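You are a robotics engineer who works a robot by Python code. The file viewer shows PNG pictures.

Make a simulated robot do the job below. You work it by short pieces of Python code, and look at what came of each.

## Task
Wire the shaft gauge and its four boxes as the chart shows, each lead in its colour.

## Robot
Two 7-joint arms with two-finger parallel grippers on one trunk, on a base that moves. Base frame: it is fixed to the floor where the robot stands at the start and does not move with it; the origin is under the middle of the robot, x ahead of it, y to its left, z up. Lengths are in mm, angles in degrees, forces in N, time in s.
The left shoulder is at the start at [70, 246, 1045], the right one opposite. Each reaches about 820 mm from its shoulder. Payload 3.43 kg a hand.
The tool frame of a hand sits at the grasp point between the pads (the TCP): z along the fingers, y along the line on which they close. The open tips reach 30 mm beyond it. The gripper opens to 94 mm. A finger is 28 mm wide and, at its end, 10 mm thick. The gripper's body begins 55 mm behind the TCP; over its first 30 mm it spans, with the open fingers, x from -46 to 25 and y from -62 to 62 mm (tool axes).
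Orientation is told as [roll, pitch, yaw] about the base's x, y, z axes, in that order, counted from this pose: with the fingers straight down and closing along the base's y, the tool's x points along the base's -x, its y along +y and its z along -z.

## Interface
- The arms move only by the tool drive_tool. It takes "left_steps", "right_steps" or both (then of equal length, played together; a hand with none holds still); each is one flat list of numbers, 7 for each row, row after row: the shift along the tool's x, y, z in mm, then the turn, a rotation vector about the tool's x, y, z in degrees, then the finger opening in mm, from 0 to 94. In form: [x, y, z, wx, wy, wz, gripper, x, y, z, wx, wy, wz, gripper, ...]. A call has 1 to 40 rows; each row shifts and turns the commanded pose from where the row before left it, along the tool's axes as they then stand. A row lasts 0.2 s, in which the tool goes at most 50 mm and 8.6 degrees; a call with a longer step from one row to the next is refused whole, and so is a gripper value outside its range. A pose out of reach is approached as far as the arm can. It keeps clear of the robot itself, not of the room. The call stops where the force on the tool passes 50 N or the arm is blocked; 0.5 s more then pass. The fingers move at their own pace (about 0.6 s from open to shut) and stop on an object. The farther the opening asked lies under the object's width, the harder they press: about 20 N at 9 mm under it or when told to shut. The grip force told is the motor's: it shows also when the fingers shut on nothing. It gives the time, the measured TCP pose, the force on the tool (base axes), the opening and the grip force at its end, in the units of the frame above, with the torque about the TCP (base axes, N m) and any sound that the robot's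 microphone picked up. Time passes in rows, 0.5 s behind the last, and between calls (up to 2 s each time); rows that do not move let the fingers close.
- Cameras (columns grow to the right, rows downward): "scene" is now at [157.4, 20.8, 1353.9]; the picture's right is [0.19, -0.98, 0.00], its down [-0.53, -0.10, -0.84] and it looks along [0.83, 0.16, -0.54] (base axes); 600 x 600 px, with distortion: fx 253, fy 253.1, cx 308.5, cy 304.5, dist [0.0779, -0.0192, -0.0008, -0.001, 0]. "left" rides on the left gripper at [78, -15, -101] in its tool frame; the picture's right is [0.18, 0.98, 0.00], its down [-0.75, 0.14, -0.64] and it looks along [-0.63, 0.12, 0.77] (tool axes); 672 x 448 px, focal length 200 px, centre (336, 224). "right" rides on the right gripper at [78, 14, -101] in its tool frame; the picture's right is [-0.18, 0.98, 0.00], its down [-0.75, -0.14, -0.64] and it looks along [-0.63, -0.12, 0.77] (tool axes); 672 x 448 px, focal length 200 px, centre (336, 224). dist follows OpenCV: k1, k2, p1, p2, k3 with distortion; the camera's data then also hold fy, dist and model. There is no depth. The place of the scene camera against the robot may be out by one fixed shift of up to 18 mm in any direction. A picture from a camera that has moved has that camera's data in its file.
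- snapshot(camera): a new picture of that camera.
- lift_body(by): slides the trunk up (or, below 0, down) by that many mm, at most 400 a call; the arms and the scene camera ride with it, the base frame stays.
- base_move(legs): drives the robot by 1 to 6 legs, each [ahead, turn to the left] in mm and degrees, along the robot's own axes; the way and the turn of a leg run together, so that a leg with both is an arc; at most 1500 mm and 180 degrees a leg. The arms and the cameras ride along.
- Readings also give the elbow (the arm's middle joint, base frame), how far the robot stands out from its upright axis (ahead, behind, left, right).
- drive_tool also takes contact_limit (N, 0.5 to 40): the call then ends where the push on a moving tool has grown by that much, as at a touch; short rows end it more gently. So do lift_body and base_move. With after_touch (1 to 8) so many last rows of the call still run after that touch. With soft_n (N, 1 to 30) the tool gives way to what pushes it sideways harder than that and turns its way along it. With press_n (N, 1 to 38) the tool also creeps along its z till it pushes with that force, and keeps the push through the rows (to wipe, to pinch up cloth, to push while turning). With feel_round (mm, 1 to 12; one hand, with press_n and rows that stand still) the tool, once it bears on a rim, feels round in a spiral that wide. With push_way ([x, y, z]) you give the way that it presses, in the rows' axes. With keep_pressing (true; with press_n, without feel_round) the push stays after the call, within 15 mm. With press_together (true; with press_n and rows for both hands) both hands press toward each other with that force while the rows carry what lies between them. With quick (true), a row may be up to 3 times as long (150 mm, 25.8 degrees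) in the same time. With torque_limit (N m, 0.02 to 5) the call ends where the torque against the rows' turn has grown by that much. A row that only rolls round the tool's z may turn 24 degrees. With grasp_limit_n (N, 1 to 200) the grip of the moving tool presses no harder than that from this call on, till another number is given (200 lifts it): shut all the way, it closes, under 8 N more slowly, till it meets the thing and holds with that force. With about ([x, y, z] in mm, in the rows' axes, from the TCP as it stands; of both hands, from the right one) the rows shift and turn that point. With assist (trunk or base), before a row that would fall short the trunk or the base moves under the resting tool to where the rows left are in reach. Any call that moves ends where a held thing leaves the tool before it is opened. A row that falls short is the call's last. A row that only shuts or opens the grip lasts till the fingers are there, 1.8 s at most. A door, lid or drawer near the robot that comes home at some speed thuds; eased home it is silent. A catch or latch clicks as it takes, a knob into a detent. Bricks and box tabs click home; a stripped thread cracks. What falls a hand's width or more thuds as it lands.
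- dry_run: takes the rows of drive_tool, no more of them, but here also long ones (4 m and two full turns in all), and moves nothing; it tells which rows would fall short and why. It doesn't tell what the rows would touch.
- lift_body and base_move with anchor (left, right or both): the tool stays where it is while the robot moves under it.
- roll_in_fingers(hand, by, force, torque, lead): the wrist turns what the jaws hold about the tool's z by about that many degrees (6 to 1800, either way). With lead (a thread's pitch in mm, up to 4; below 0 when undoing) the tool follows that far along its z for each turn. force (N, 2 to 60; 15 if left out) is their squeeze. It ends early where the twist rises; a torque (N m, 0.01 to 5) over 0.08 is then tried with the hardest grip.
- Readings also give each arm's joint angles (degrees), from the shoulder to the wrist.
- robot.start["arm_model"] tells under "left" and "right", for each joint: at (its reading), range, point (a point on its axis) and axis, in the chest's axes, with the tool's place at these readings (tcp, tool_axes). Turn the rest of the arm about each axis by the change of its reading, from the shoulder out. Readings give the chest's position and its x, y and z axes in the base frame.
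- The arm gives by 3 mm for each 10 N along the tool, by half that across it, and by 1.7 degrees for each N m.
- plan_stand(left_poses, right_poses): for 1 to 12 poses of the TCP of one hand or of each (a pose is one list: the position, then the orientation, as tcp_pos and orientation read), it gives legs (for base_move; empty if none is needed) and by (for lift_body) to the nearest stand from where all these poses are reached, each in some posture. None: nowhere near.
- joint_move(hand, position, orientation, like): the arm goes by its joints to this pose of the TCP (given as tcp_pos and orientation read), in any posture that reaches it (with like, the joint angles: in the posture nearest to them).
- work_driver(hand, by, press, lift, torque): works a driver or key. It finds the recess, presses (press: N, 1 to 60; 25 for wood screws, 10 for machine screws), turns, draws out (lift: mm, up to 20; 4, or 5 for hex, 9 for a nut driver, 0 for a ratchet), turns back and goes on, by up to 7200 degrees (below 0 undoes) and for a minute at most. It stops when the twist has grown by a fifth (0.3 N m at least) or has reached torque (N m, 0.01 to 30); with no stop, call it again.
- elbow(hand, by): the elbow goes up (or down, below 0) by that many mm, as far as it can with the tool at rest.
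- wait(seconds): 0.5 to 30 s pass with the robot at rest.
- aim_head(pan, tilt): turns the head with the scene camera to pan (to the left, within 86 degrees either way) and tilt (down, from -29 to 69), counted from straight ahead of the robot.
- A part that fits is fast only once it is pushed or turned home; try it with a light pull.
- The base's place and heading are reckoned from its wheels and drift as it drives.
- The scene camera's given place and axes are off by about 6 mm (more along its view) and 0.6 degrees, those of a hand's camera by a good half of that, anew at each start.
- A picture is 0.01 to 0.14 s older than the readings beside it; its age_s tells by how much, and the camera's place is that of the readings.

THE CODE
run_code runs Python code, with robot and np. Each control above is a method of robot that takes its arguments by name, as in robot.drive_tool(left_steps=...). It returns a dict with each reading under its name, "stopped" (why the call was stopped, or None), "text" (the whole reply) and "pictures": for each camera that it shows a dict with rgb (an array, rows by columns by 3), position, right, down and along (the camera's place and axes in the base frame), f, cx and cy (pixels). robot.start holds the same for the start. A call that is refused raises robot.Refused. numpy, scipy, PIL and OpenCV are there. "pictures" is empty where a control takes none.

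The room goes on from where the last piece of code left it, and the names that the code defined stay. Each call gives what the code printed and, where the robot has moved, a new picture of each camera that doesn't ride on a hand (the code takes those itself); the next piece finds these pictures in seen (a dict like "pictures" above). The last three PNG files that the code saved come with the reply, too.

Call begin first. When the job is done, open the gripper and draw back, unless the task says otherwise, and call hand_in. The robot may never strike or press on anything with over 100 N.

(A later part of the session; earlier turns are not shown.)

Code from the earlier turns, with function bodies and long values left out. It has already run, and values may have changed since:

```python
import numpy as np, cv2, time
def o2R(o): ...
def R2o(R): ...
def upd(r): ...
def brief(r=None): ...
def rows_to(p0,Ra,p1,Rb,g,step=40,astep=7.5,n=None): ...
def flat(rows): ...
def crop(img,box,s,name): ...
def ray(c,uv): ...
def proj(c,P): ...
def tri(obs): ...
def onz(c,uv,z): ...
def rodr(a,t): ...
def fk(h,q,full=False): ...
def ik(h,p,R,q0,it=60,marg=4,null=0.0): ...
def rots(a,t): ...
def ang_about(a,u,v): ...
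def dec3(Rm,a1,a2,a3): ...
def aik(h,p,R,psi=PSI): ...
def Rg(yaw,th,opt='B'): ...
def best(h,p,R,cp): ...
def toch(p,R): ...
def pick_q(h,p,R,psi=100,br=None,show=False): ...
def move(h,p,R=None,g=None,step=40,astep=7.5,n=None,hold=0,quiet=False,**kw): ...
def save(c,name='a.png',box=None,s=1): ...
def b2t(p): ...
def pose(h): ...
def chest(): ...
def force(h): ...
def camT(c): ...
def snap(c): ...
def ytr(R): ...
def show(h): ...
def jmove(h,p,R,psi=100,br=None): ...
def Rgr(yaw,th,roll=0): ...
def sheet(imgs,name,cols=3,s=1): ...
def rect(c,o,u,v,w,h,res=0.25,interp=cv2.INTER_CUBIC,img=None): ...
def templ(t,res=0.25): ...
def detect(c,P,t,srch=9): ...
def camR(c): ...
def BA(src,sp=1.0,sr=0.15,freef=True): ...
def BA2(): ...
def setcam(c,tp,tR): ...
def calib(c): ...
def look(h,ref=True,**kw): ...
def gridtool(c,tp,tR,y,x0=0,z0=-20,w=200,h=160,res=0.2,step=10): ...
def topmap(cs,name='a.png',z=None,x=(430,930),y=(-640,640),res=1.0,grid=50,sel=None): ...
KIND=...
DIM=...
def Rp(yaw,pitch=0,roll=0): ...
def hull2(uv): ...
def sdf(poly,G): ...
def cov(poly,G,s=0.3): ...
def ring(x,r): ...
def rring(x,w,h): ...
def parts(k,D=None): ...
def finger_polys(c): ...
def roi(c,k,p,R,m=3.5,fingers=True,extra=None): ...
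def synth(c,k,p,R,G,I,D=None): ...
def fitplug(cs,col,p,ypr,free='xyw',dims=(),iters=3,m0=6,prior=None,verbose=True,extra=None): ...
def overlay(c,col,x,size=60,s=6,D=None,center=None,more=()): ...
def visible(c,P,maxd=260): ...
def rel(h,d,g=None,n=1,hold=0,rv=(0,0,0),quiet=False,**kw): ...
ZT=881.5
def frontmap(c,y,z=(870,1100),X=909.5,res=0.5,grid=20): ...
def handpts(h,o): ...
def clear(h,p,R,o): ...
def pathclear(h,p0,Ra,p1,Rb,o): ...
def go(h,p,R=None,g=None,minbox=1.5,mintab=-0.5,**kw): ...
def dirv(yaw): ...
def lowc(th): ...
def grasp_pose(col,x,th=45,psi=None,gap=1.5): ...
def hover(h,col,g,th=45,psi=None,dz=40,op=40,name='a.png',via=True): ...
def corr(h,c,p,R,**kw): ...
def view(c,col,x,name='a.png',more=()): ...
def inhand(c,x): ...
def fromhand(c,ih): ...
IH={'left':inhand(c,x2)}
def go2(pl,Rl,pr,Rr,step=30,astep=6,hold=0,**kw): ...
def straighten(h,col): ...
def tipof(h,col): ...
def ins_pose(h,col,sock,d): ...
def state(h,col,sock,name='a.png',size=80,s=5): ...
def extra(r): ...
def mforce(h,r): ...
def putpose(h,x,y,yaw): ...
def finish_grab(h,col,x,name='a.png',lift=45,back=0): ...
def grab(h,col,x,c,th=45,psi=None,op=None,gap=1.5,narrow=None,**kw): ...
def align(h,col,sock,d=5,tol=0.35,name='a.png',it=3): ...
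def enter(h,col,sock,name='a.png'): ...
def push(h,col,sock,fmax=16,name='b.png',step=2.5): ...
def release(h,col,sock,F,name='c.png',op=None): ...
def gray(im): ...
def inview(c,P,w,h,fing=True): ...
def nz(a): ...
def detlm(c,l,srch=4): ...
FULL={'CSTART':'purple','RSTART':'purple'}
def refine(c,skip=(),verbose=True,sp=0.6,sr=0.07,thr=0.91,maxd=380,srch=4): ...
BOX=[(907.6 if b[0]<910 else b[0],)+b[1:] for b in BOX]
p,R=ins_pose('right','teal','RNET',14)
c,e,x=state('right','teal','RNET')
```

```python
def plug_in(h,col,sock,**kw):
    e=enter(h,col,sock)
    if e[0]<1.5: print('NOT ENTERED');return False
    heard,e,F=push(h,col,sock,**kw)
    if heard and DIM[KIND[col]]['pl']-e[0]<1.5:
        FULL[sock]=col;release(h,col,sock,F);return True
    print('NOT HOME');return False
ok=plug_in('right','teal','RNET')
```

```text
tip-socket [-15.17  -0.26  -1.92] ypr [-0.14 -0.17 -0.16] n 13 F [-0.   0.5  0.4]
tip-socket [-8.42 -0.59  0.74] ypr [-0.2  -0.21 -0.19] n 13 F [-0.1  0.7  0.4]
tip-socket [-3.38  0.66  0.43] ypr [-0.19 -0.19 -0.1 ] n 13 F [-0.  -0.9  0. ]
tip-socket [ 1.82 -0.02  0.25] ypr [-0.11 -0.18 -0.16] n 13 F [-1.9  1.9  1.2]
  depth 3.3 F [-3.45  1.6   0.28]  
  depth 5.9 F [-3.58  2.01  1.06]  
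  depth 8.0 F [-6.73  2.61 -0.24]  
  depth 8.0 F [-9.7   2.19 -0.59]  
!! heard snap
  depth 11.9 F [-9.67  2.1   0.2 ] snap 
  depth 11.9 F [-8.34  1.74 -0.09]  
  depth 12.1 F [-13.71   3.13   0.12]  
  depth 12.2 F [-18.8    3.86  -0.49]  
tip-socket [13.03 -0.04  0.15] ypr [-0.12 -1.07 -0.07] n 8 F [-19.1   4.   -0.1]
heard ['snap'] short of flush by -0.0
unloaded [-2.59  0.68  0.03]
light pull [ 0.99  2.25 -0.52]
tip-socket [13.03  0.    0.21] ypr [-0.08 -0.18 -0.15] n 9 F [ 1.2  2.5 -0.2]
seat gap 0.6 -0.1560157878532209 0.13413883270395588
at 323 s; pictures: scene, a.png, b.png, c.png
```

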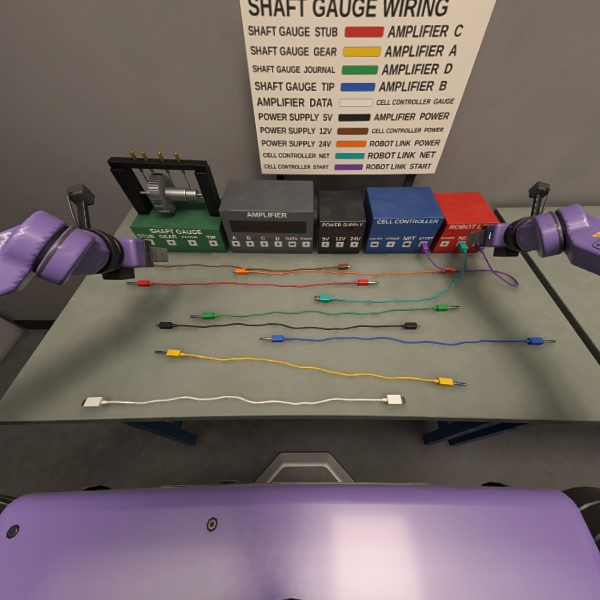

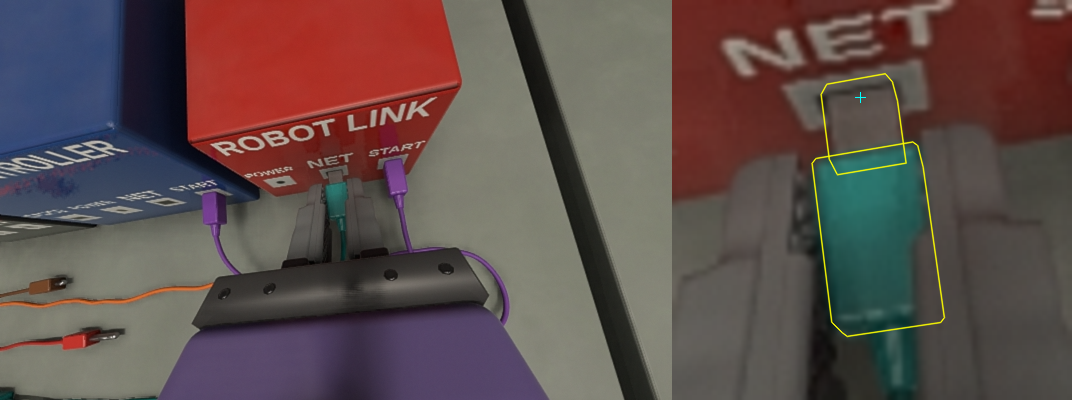

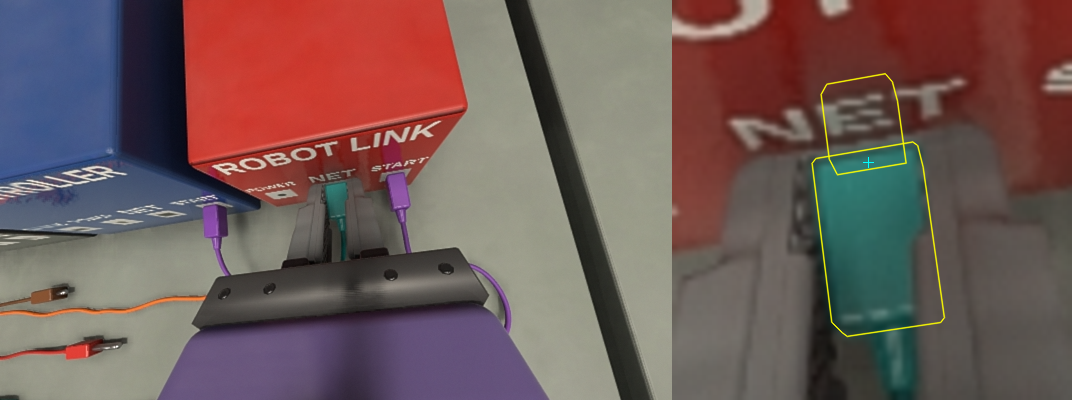

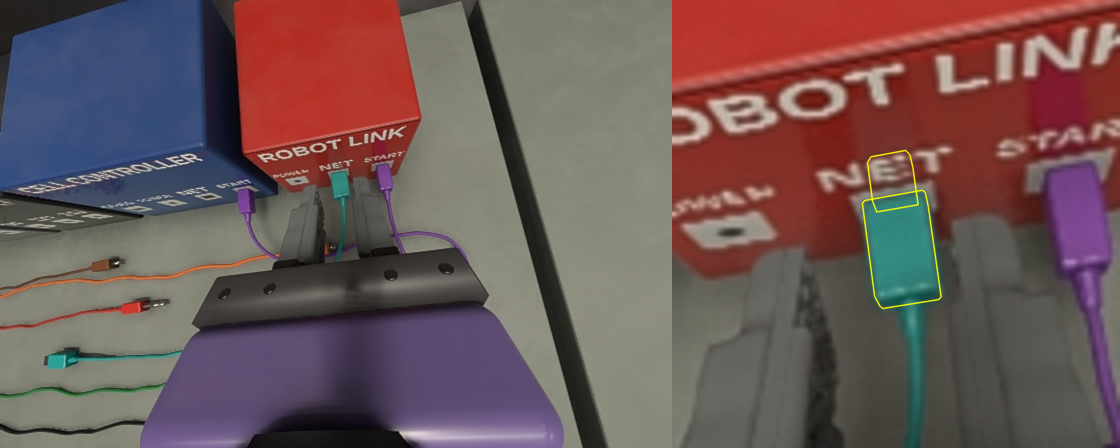

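```python
c=look('right');g=onz(c,(63,358),ZT+8)[0];print(g)
x,_,_=fitplug([c],'teal',[g[0],g[1],ZT+6],[90,0,0])
r=go('right',[780,-300,ZT+130],Rg(20,48),g=36,quiet=True)
x,c=hover('right','teal',[x[0],x[1],x[3]],th=48,dz=25,op=36)
x2,D,_=fitplug([c],'teal',x[:3],x[3:],free='xywpr',m0=3,iters=2)
```

```text
refine n 15 d [-0.01  0.14  0.23 -0.06 -0.08  0.06] rms 0.04
[731.33 -56.39 889.5 ]
teal pose [729.35 -53.43 887.5   86.56   0.     0.  ] rms 8.2 {}
right [728.8 -72.1 935.2] ytr [86.4 48.   0.1] F [-0.6  0.9 -0.4] M [0.0, -0.02, 0.01] op 36.1 g 0.0 q [ 93  46  69  94 124  46 -78]
refine n 4 d [-0.27 -0.48  0.47 -0.   -0.   -0.01] rms 0.04
teal pose [729.42 -53.01 887.5   88.01   0.     0.  ] rms 5.8 {}
teal pose [729.42 -53.05 887.5   88.15  -0.8    1.33] rms 5.8 {}
at 329 s; pictures: scene, a.png
```

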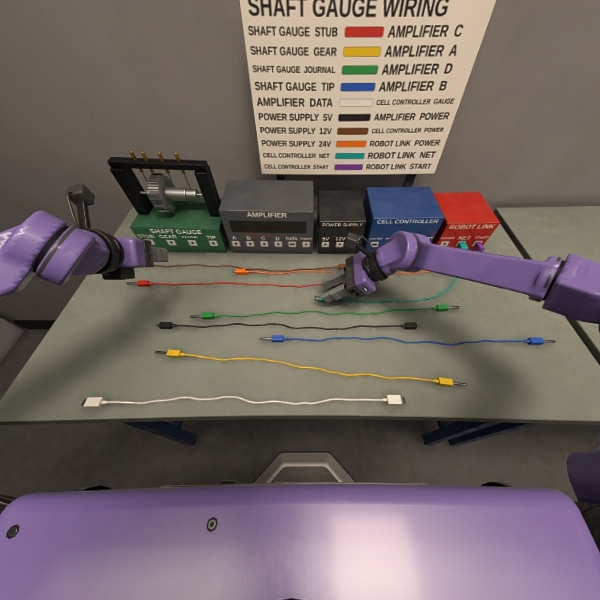

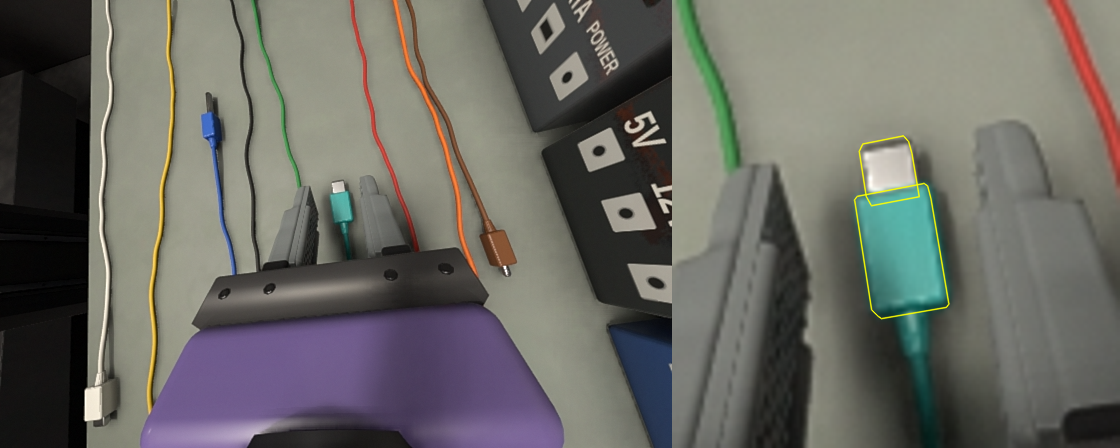

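```python
def approach(h,col,sock):
    p,R=ins_pose(h,col,sock,14)
    r=go(h,p+[-20,0,25],R,step=20,quiet=True)
    r=go(h,p,R,step=15,hold=2)
    c,e,x=state(h,col,sock,'b.png')
if grab('right','teal',x,c,th=48,op=28,gap=2.5):
    r=go('right',[750,-170,ZT+170],Rg(55,48),step=20,astep=5,quiet=True)
    r=go('right',[790,-290,ZT+200],Rg(0,48),step=20,astep=5,quiet=True)
    approach('right','teal','CNET')
```

```text
err [-0.21  0.88  0.08]
!! stopped: stopped in row 19 (right hand): the force on the tool changed by as much as was asked; the commanded pose now lies on the row's line, as far along as the tool got
touch at 0.0 above expected
right [729.8 -70.8 910.8] ytr [88.2 48.  -0.1] F [-0.3  0.  -0.4] M [0.01, -0.02, 0.0] op 16.7 g 19.2 q [ 89  44  70  91 125  47 -82]
teal pose [729.91 -54.01 887.5   88.75   0.     0.  ] rms 7.2 {}
tip in hand [12.18 -1.02 48.91] tilt 47.950002958875864
tcp [730.03 -71.86 911.21] [88.06 47.95 -0.07] n 1
right [730.  -80.6 956.5] ytr [88.2 48.  -0.1] F [ 0.6  1.4 -0.8] M [0.0, 0.0, 0.01] op 16.7 g 19.6 q [ 95  47  71  95 124  51 -79]
right [ 850.2 -301.3  943.5] ytr [-0.  47.8  0.1] F [ 0.4 -0.  -0.1] M [0.02, 0.01, 0.02] op 16.7 g 19.5 q [111  53  47  97  36  40  66]
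tip-socket [-13.26   1.94  -0.71] ypr [-0.04 -0.1  -0.2 ] n 21 F [ 0.4 -0.  -0.1]
at 346 s; pictures: scene, a.png, b.png
```

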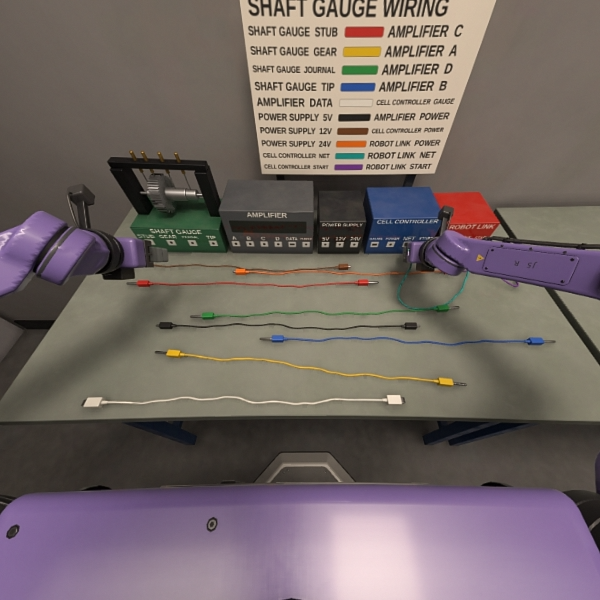

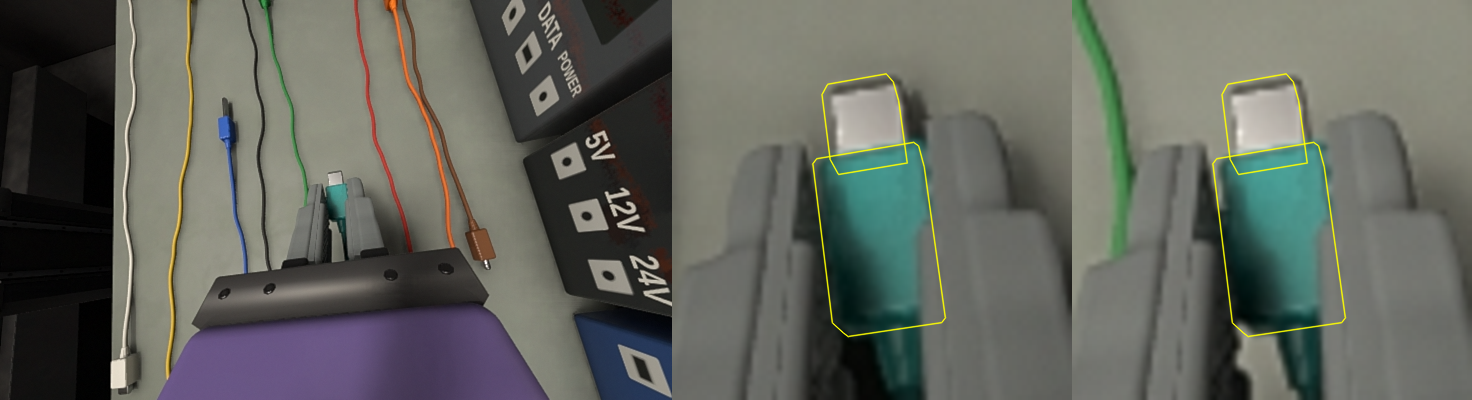

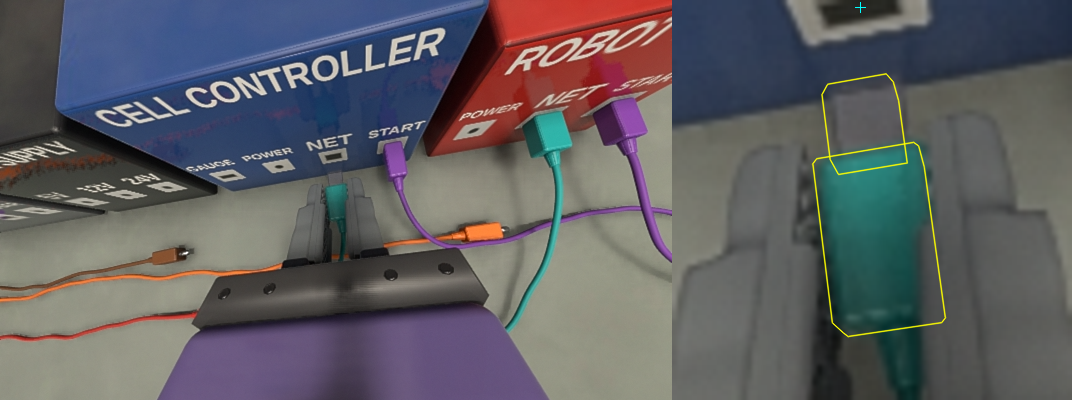

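```python
c=look('right');x=fromhand(c,IH['right']);x2,_,_=fitplug([c],'teal',x[:3],x[3:],free='xy',m0=3,iters=2);print(x2-x)
YH={'right':0.0,'left':-0.3}
IH['right'][0][1]=YH['right']
_st=straighten
def straighten(h,col):
    _st(h,col);IH[h][0][1]=YH[h]+np.clip(IH[h][0][1]-YH[h],-0.25,0.25)
ok=plug_in('right','teal','CNET')
```

```text
refine n 22 d [ 0.06 -0.12 -0.31 -0.09  0.03  0.02] rms 0.06
teal pose [ 867.35 -301.43  919.63   -0.04   -0.1    -0.2 ] rms 3.6 {}
[-0.53 -1.05  0.    0.    0.    0.  ]
tip-socket [-13.26   0.92  -0.7 ] ypr [-0.04 -0.1  -0.2 ] n 21 F [ 0.4 -0.  -0.1]
tip-socket [-8.31 -1.46  0.72] ypr [-0.02 -0.09 -0.21] n 19 F [-1.2 -0.5  0.7]
tip-socket [-3.63  0.31  0.14] ypr [-0.04 -0.09 -0.17] n 19 F [-0.2 -0.3  0.2]
tip-socket [3.02 0.08 0.47] ypr [-0.05 -0.14 -0.14] n 17 F [-0.8 -0.1 -0.2]
  depth 6.6 F [-2.44 -0.21 -0.5 ]  
  depth 7.0 F [-3.65  0.04 -0.25]  
  depth 8.1 F [-7.27 -0.05 -0.05]  
  depth 8.4 F [-10.19   0.2   -0.5 ]  
!! heard snap
  depth 11.5 F [-7.89 -0.31 -0.45] snap 
  depth 11.6 F [-13.27   1.34  -2.85]  
  depth 11.5 F [-17.34  -0.19  -2.52]  
tip-socket [12.73  0.19  0.41] ypr [-0.05 -0.34 -0.12] n 16 F [-18.3   0.4  -2.2]
heard ['snap'] short of flush by 0.3
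unloaded [-1.36  0.25 -1.95]
light pull [ 1.37  0.39 -2.67]
tip-socket [12.74  0.2   0.47] ypr [-0.03  0.15 -0.14] n 16 F [ 1.9  0.9 -1. ]
seat gap 0.9 0.09937717690695536 0.2239263940538141
at 365 s; pictures: scene, a.png, b.png, c.png
```

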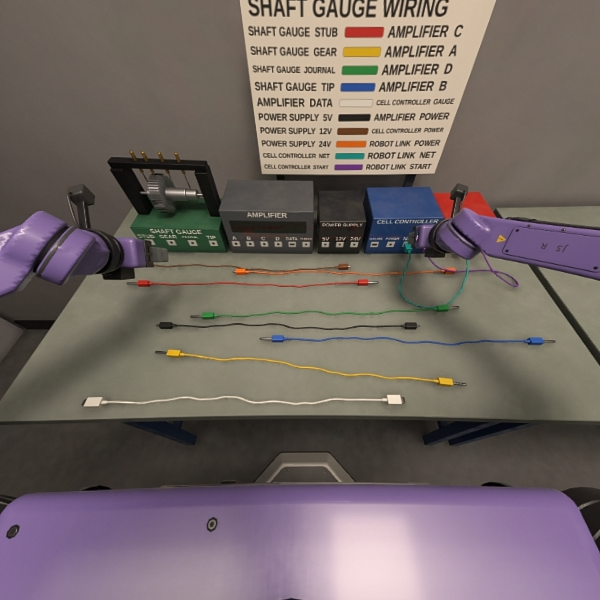

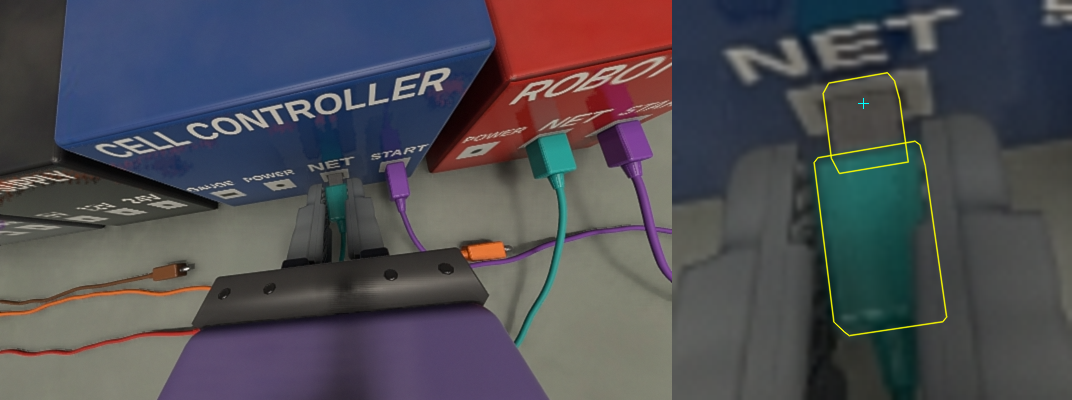

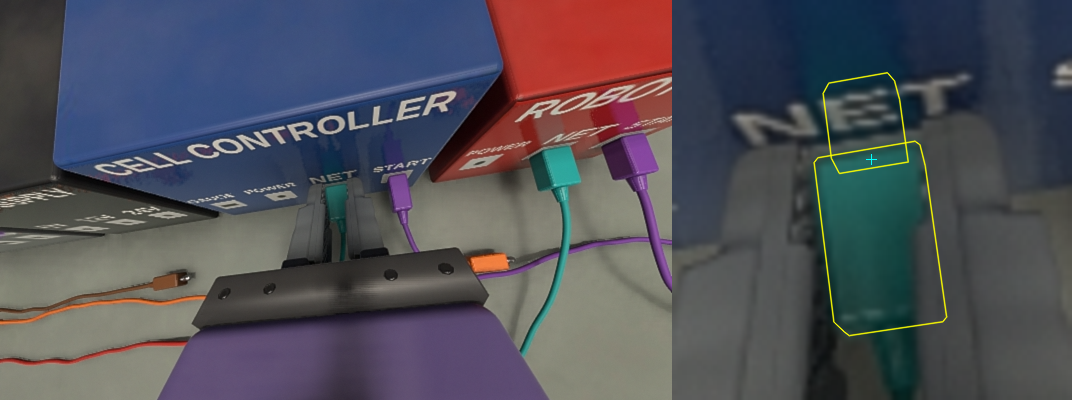

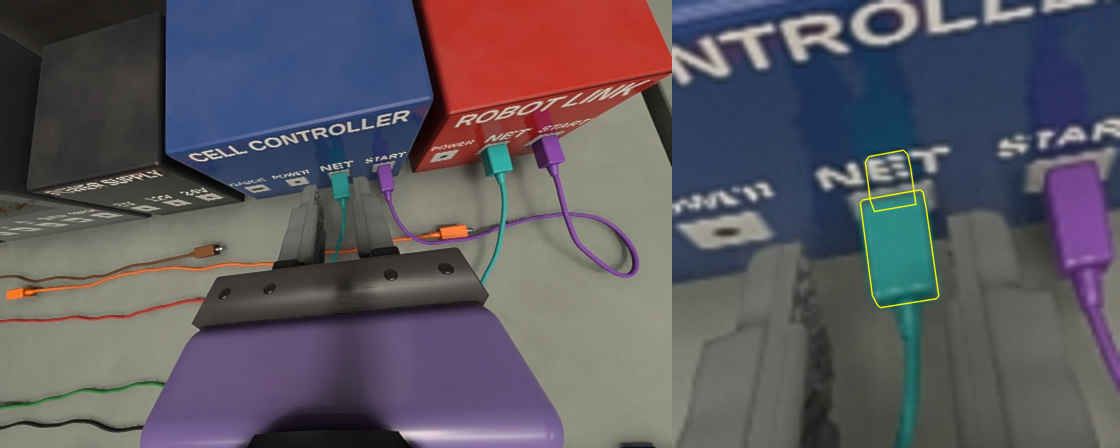

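```python
r=go('right',[740,-400,ZT+170],Rg(0,48),g=36,quiet=True)
x,c=hover('left','orange',[825.5,186.5,90.9],th=48,dz=25,op=32)
```

```text
left [824.3 168.3 936.2] ytr [90.8 48.3  0.1] F [-0.6 -0.   0.3] M [0.01, -0.01, -0.01] op 32.2 g 0.2 q [ 94 -10  42  33  55 121  86]
refine n 8 d [ 0.01  0.92  0.2   0.05 -0.    0.03] rms 0.03
orange pose [825.31 186.56 887.5   91.27   0.     0.  ] rms 5.4 {}
at 371 s; pictures: scene, a.png
```

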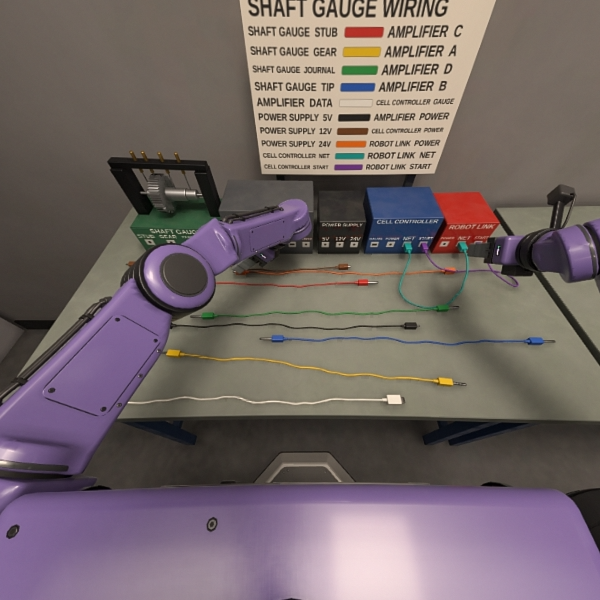

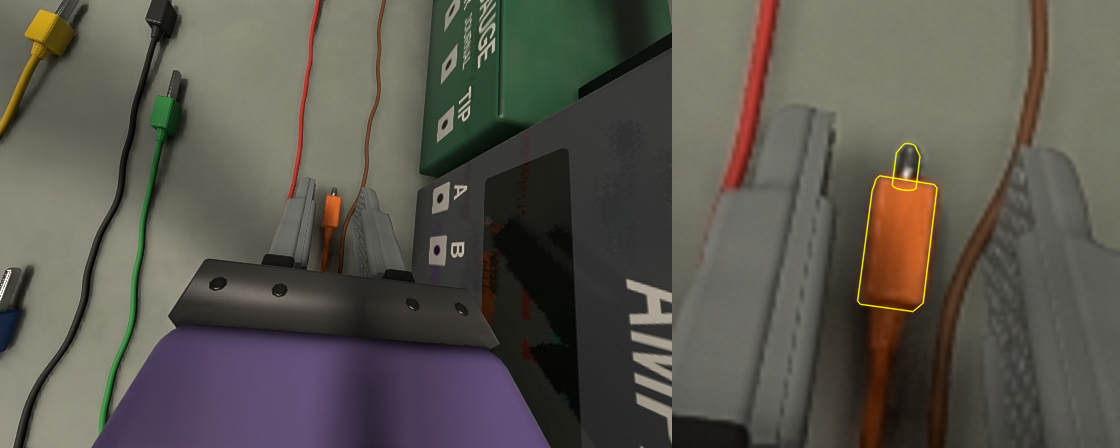

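```python
def slide(h,col,x,c,d,th=48,psi=None,op=24,rv=0):
    p,R=grasp_pose(col,x,th,psi,2.5)
    r=corr(h,c,p+[0,0,15],R,n=2,g=op,hold=1,quiet=True)
    c=look(h,verbose=False);e=p+[0,0,15]-c['tp']
    if abs(e[0])>0.8 or abs(e[1])>0.8: r=rel(h,[e[0],e[1],0],quiet=True)
    r=rel(h,[0,0,e[2]-10],n=6,contact_limit=3,quiet=True)
    r=rel(h,[0,0,0],g=0,hold=2,quiet=True,grasp_limit_n=6)
    r=rel(h,[d[0],d[1],1.0],n=4,rv=(0,0,rv),quiet=True,contact_limit=6)
    r=rel(h,[0,0,-1.0],quiet=True)
    r=rel(h,[0,0,0],g=op,hold=2,quiet=True)
    r=rel(h,[0,0,20],n=3,g=op,hold=1,quiet=True)
    r=rel(h,[0,0,0],g=32,hold=2,quiet=True)
    c=look(h);x,_,_=fitplug([c],col,x[:3]+[d[0],d[1],0],[x[3]+rv,0,0]);view(c,col,x);return x,c
x,c=slide('left','orange',x,c,[-13,3])
```

```text
refine n 9 d [-0.27  0.57 -0.43  0.05 -0.02 -0.06] rms 0.03
orange pose [812.56 185.87 887.5   91.73   0.     0.  ] rms 5.4 {}
at 381 s; pictures: scene, a.png
```

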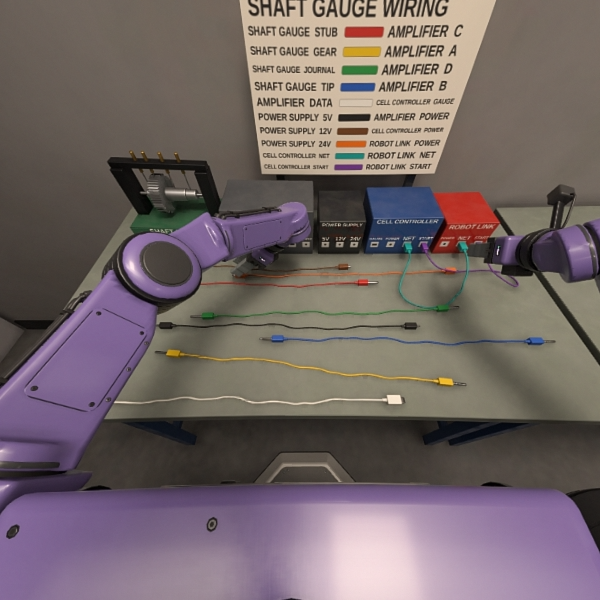

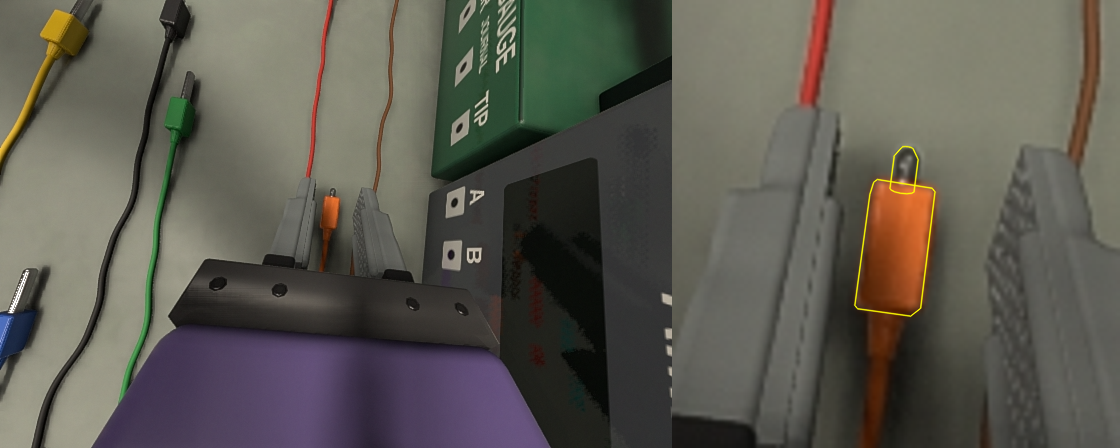

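```python
if grab('left','orange',x,c,th=48,op=22,gap=2.5):
    r=go('left',[812,260,ZT+75],Rg(90,48),step=10)
    save(look('right'),'b.png',s=1.5)
    r=go('left',[812,380,ZT+75],Rg(90,48),step=12)
    save(look('right'),'c.png',s=1.5)
```

```text
err [1.21 0.14 0.44]
!! stopped: stopped in row 18 (left hand): the force on the tool changed by as much as was asked; the commanded pose now lies on the row's line, as far along as the tool got
touch at 0.2 above expected
left [812.  167.4 912.5] ytr [91.4 47.9 -0.1] F [0.2 1.  0. ] M [0.02, 0.0, -0.02] op 13.0 g 20.5 q [ 93  -8  43  38  54 120  92]
orange pose [811.34 186.25 887.5   87.85   0.     0.  ] rms 7.7 {}
tip in hand [ 9.6  -0.29 46.77] tilt 47.96945679272102
tcp [813.51 168.58 911.68] [91.41 47.97  0.02] n 7
left [812.7 160.1 955.1] ytr [91.4 47.9 -0.1] F [-0.3 -0.3 -0.1] M [0.03, 0.01, -0.03] op 13.0 g 20.0 q [ 99  -8  43  41  55 124  89]
left [813.9 260.2 959. ] ytr [90.3 47.8  0. ] F [-0.4  0.3 -0.4] M [0.0, 0.01, 0.0] op 13.0 g 20.4 q [105   9  44  59  53 115  94]
refine n 16 d [ 0.09  0.13  0.79 -0.03  0.05  0.03] rms 0.03
left [811.6 379.7 954.5] ytr [89.9 48.4 -0.1] F [-0.7 -0.1 -0.4] M [0.01, -0.03, -0.01] op 13.0 g 20.0 q [107  24  41  66  49 107  94]
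refine n 16 d [ 0.15  0.49  0.84 -0.02  0.04  0.06] rms 0.03
at 395 s; pictures: scene, a.png, b.png, c.png
```

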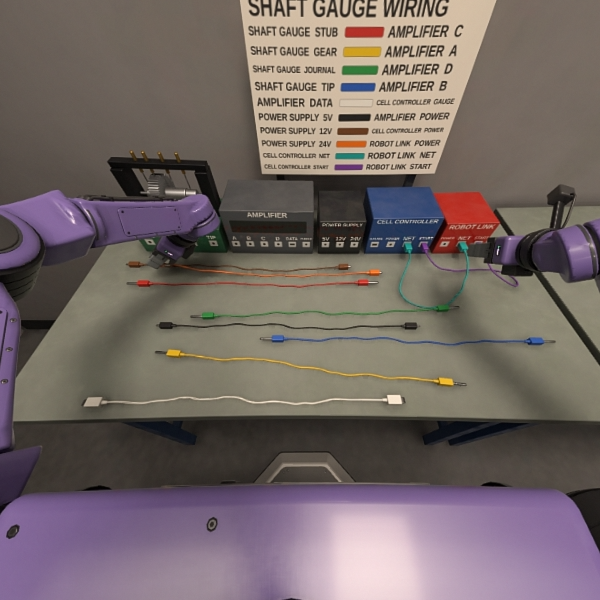

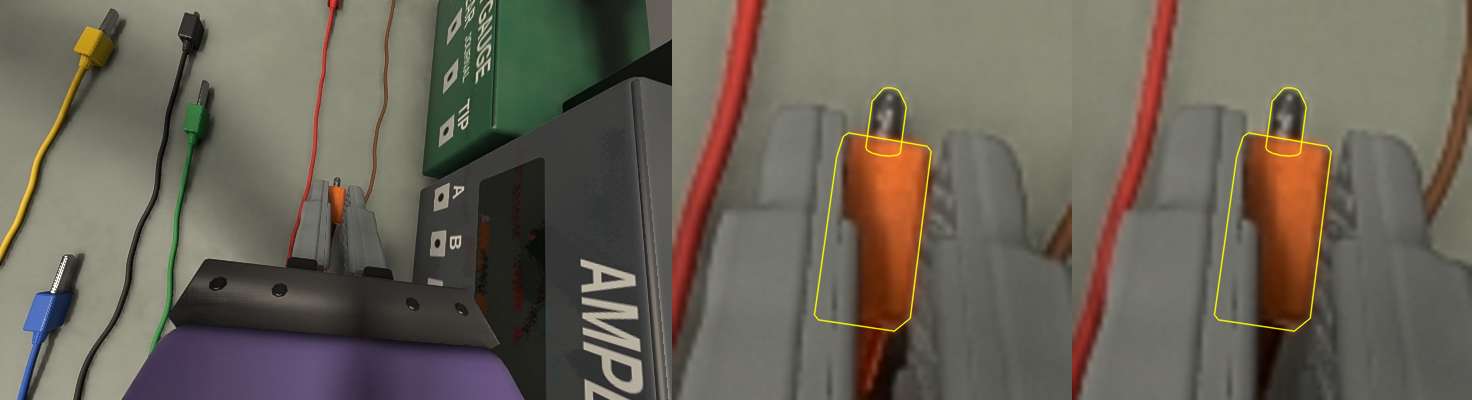

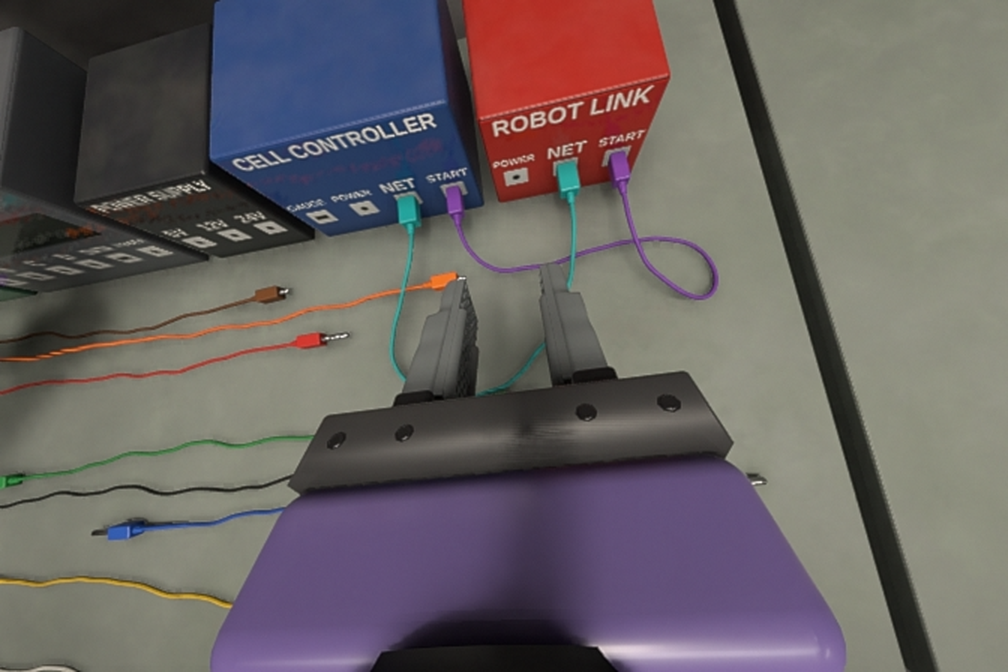

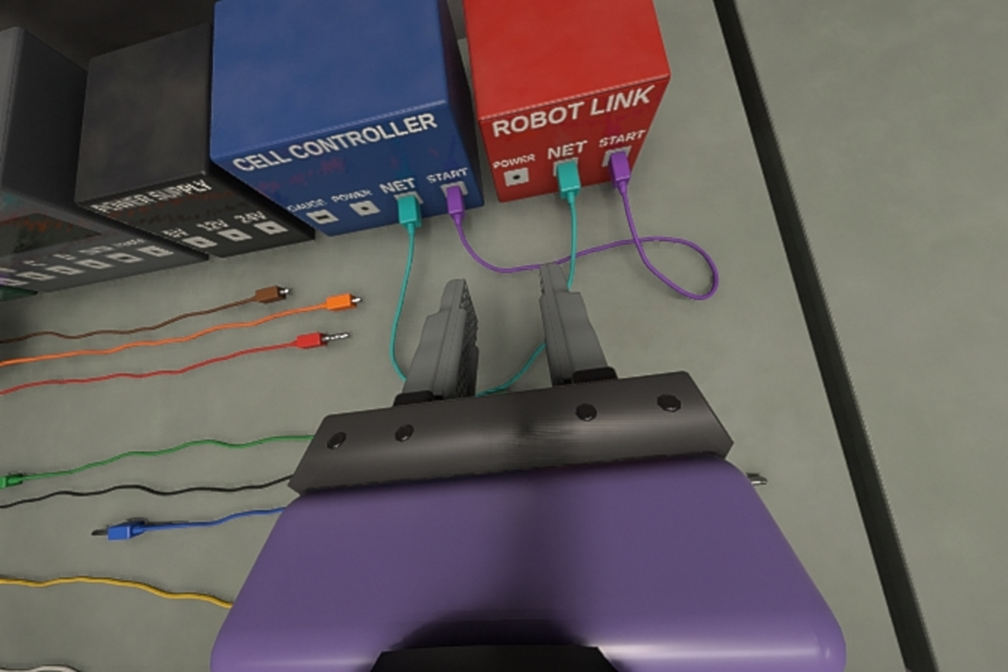

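```python
c=look('right');g=onz(c,(340/1.5,302/1.5),ZT+8)[0];print(g)
x,_,_=fitplug([c],'orange',[g[0],g[1],ZT+6],[-90,0,0])
r=go('right',[780,-300,ZT+130],Rg(-30,48),g=32,quiet=True)
x,c=hover('right','orange',[x[0],x[1],x[3]],th=48,dz=25,op=32)
```

```text
refine n 16 d [ 0.15  0.49  0.84 -0.02  0.05  0.06] rms 0.03
[ 824.02 -201.76  889.5 ]
orange pose [ 824.41 -202.17  887.5   -89.79    0.      0.  ] rms 6.3 {}
right [ 825.3 -185.6  936.4] ytr [-89.8  47.9  -0.1] F [ 0.   0.4 -0.5] M [0.0, -0.01, 0.01] op 31.9 g 0.0 q [ 96  -3  47  42  49 121  89]
refine n 8 d [ 0.63  0.13  0.22  0.02 -0.03  0.  ] rms 0.06
orange pose [ 824.33 -201.35  887.5   -89.27    0.      0.  ] rms 6.2 {}
at 400 s; pictures: scene, a.png
```

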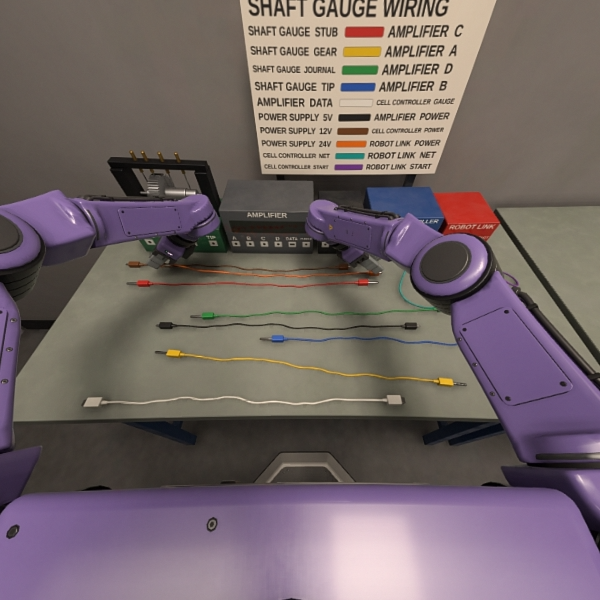

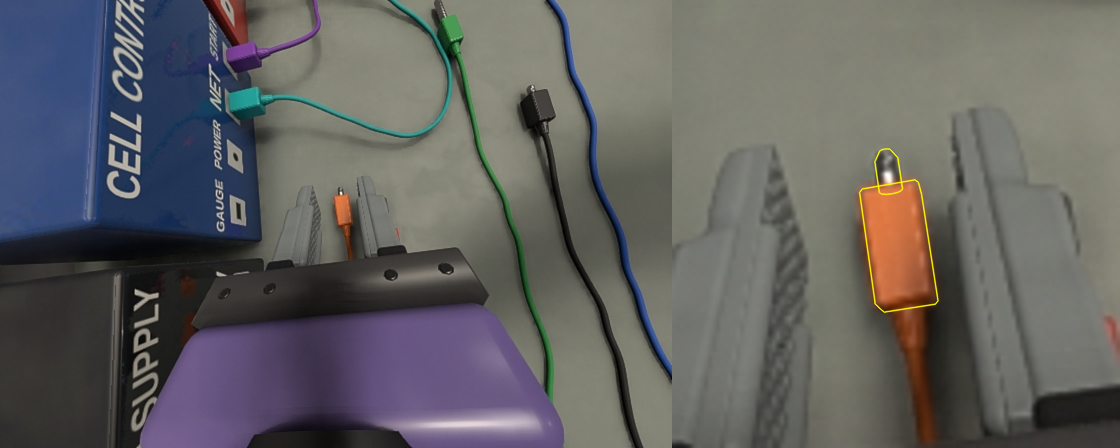

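```python
r=rel('left',[0,-25,0],quiet=True)
if grab('right','orange',x,c,th=48,op=23,gap=2.5):
    r=go2([800,300,ZT+170],Rg(60,48),[800,-215,ZT+170],Rg(-60,48),step=20,astep=5)
    r=go2([790,20,ZT+170],Rg(0,48),[790,-405,ZT+150],Rg(0,48),step=20,astep=5)
    approach('right','orange','RPOW')
p,R=ins_pose('left','orange','24V',-12);o=aik('left',*toch(p,R));print(o['mg'].max(),o['q'][o['mg'].argmax()])
```

```text
err [ 0.45 -0.84 -0.43]
!! stopped: stopped in row 16 (right hand): the force on the tool changed by as much as was asked; the commanded pose now lies on the row's line, as far along as the tool got
touch at -0.4 above expected
right [ 824.6 -180.3  911.9] ytr [-89.4  48.    0. ] F [0.6 0.5 0.9] M [-0.03, -0.02, 0.02] op 3.4 g 7.5 q [ 92  -4  47  39  49 119  90]
orange pose [ 827.18 -214.14  887.5  -107.1     0.      0.  ] rms 7.7 {}
tip in hand [18.85  4.52 57.59] tilt 47.98158076469924
tcp [ 824.14 -181.15  912.03] [-89.37  48.01  -0.07] n 5
right [ 822.9 -173.9  956.1] ytr [-89.4  47.9  -0. ] F [ 0.   0.1 -0.1] M [0.0, 0.01, 0.0] op 3.4 g 7.5 q [ 98  -4  47  43  50 123  87]
left [ 800.6  298.3 1051.4] ytr [60.1 48.   0. ] F [-0.9  0.5  0. ] M [-0.01, 0.0, 0.0] op 13.0 g 19.6 q [126  30  44  93  45 100  86]
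right [ 801.5 -216.3 1052.6] ytr [-59.6  48.   -0.1] F [ 0.9  0.6 -0.2] M [-0.04, -0.02, -0.04] op 3.4 g 7.9 q [121  20  51  88  44 108  86]
left [ 789.3   22.1 1048.9] ytr [-0.  47.8  0.2] F [-0.3 -0.6 -0.4] M [-0.01, 0.01, -0.03] op 13.1 g 20.1 q [118  18  62 100  42  72  75]
right [ 788.  -403.6 1030.5] ytr [-0.1 48.6  0.1] F [-0.2 -0.3  0. ] M [0.02, -0.01, 0.02] op 3.4 g 8.1 q [134  78  40 109  51  48  31]
right [ 838.6 -409.5  945.3] ytr [ 0.4 48.1  0.2] F [-0.5 -0.   0. ] M [0.02, -0.01, 0.03] op 3.6 g 7.7 q [116  64  42  93  52  28  46]
tip-socket [-13.56   1.95  -0.32] ypr [ 0.36 -0.01 -0.25] n 17 F [-0.5 -0.   0. ]
-5.951198467831716 [ 78.93 -28.95  88.74  19.23  22.51  64.06  48.08]
at 418 s; pictures: scene, a.png, b.png
```

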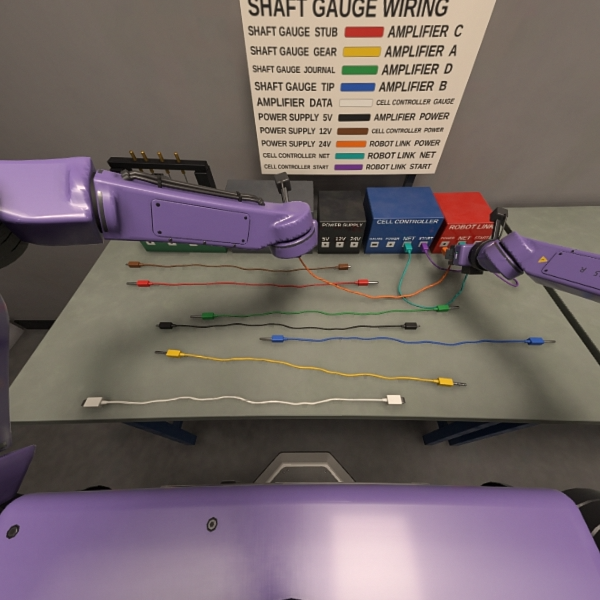

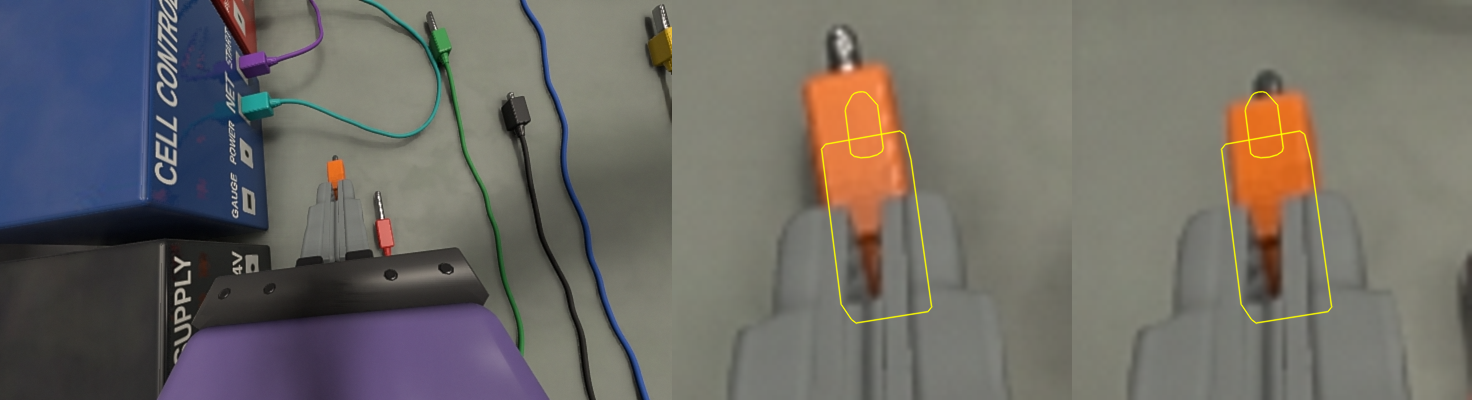

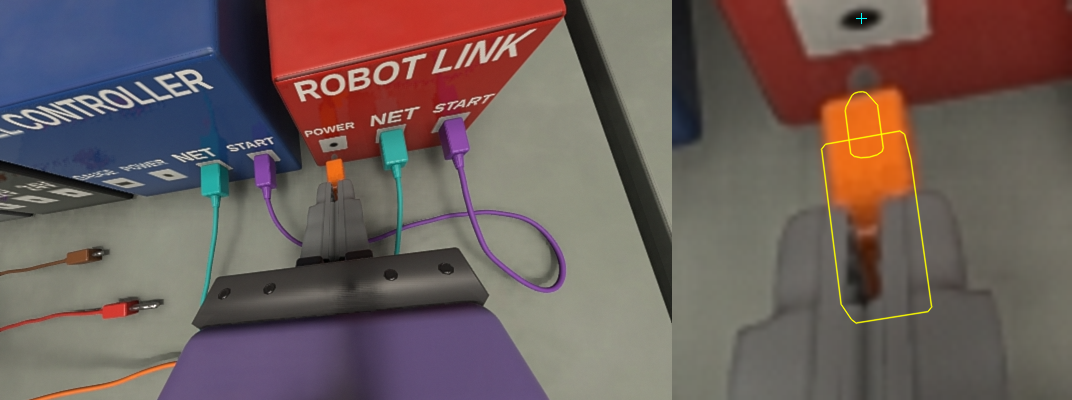

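```python
r=go('right',[790,-405,ZT+150],Rg(0,48),step=20,quiet=True)
r=go2([800,290,ZT+170],Rg(60,48),[800,-215,ZT+170],Rg(-60,48),step=20,astep=5)
r=go2([812,355,ZT+85],Rg(90,48),[825,-180,ZT+75],Rg(-90,48),step=15,astep=5)
r=go2([812,362,ZT+70],Rg(90,48),[825,-183,ZT+42],Rg(-90,48),step=8,astep=5)
r=rel('right',[0,0,-14],n=14,contact_limit=2.5)
save(look('right'),'b.png')
r=rel('right',[0,0,0],g=14,hold=2,quiet=True);extra(r)
r=rel('right',[0,0,25],n=3,quiet=True);extra(r)
r=rel('right',[0,-18,0],g=32,n=2,hold=2,quiet=True)
c=look('right');x,_,_=fitplug([c],'orange',[825,-222,ZT+6],[-90,0,0],m0=9);view(c,'orange',x)
```

```text
left [ 800.8  288.3 1053.5] ytr [60.1 48.4 -0.1] F [ 0.2 -0.3 -0.8] M [0.0, 0.03, 0.01] op 13.0 g 20.3 q [125  28  44  93  45 101  86]
right [ 800.2 -214.2 1050.2] ytr [-60.5  48.1  -0.2] F [-0.8 -0.2 -0.2] M [0.02, -0.02, -0.01] op 3.1 g 7.6 q [121  19  50  88  45 108  88]
left [810.7 356.4 967.9] ytr [90.  47.9  0.2] F [ 0.1 -0.3  0.3] M [-0.01, 0.02, 0.01] op 13.0 g 19.4 q [108  22  42  67  50 109  94]
right [ 824.9 -181.3  955.7] ytr [-89.5  48.1  -0.2] F [ 0.7 -0.3  0.8] M [0.04, 0.04, 0.01] op 3.1 g 7.4 q [ 98  -3  46  44  51 122  88]
left [812.5 361.1 949.3] ytr [90.  47.9  0.1] F [ 0.6 -0.6  0. ] M [0.0, 0.0, -0.02] op 13.0 g 19.9 q [106  22  42  65  49 107  95]
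right [ 823.5 -182.4  923.6] ytr [-90.   48.    0.5] F [-0.5  0.5 -0.4] M [0.03, 0.0, 0.02] op 3.1 g 7.6 q [ 94  -5  46  39  50 120  89]
right [ 823.3 -181.1  912.1] ytr [-89.9  48.1   0.3] F [-1.2  1.2  1.5] M [0.03, -0.01, 0.02] op 3.7 g 8.3 q [ 91  -6  46  37  50 119  89]
refine n 5 d [-0.02 -0.74 -0.7   0.01 -0.01 -0.  ] rms 0.05
refine n 8 d [ 0.05 -0.74 -0.09  0.03 -0.04 -0.05] rms 0.06
orange pose [ 822.67 -220.66  887.5   -89.41    0.      0.  ] rms 6.4 {}
at 434 s; pictures: scene, b.png, a.png
```

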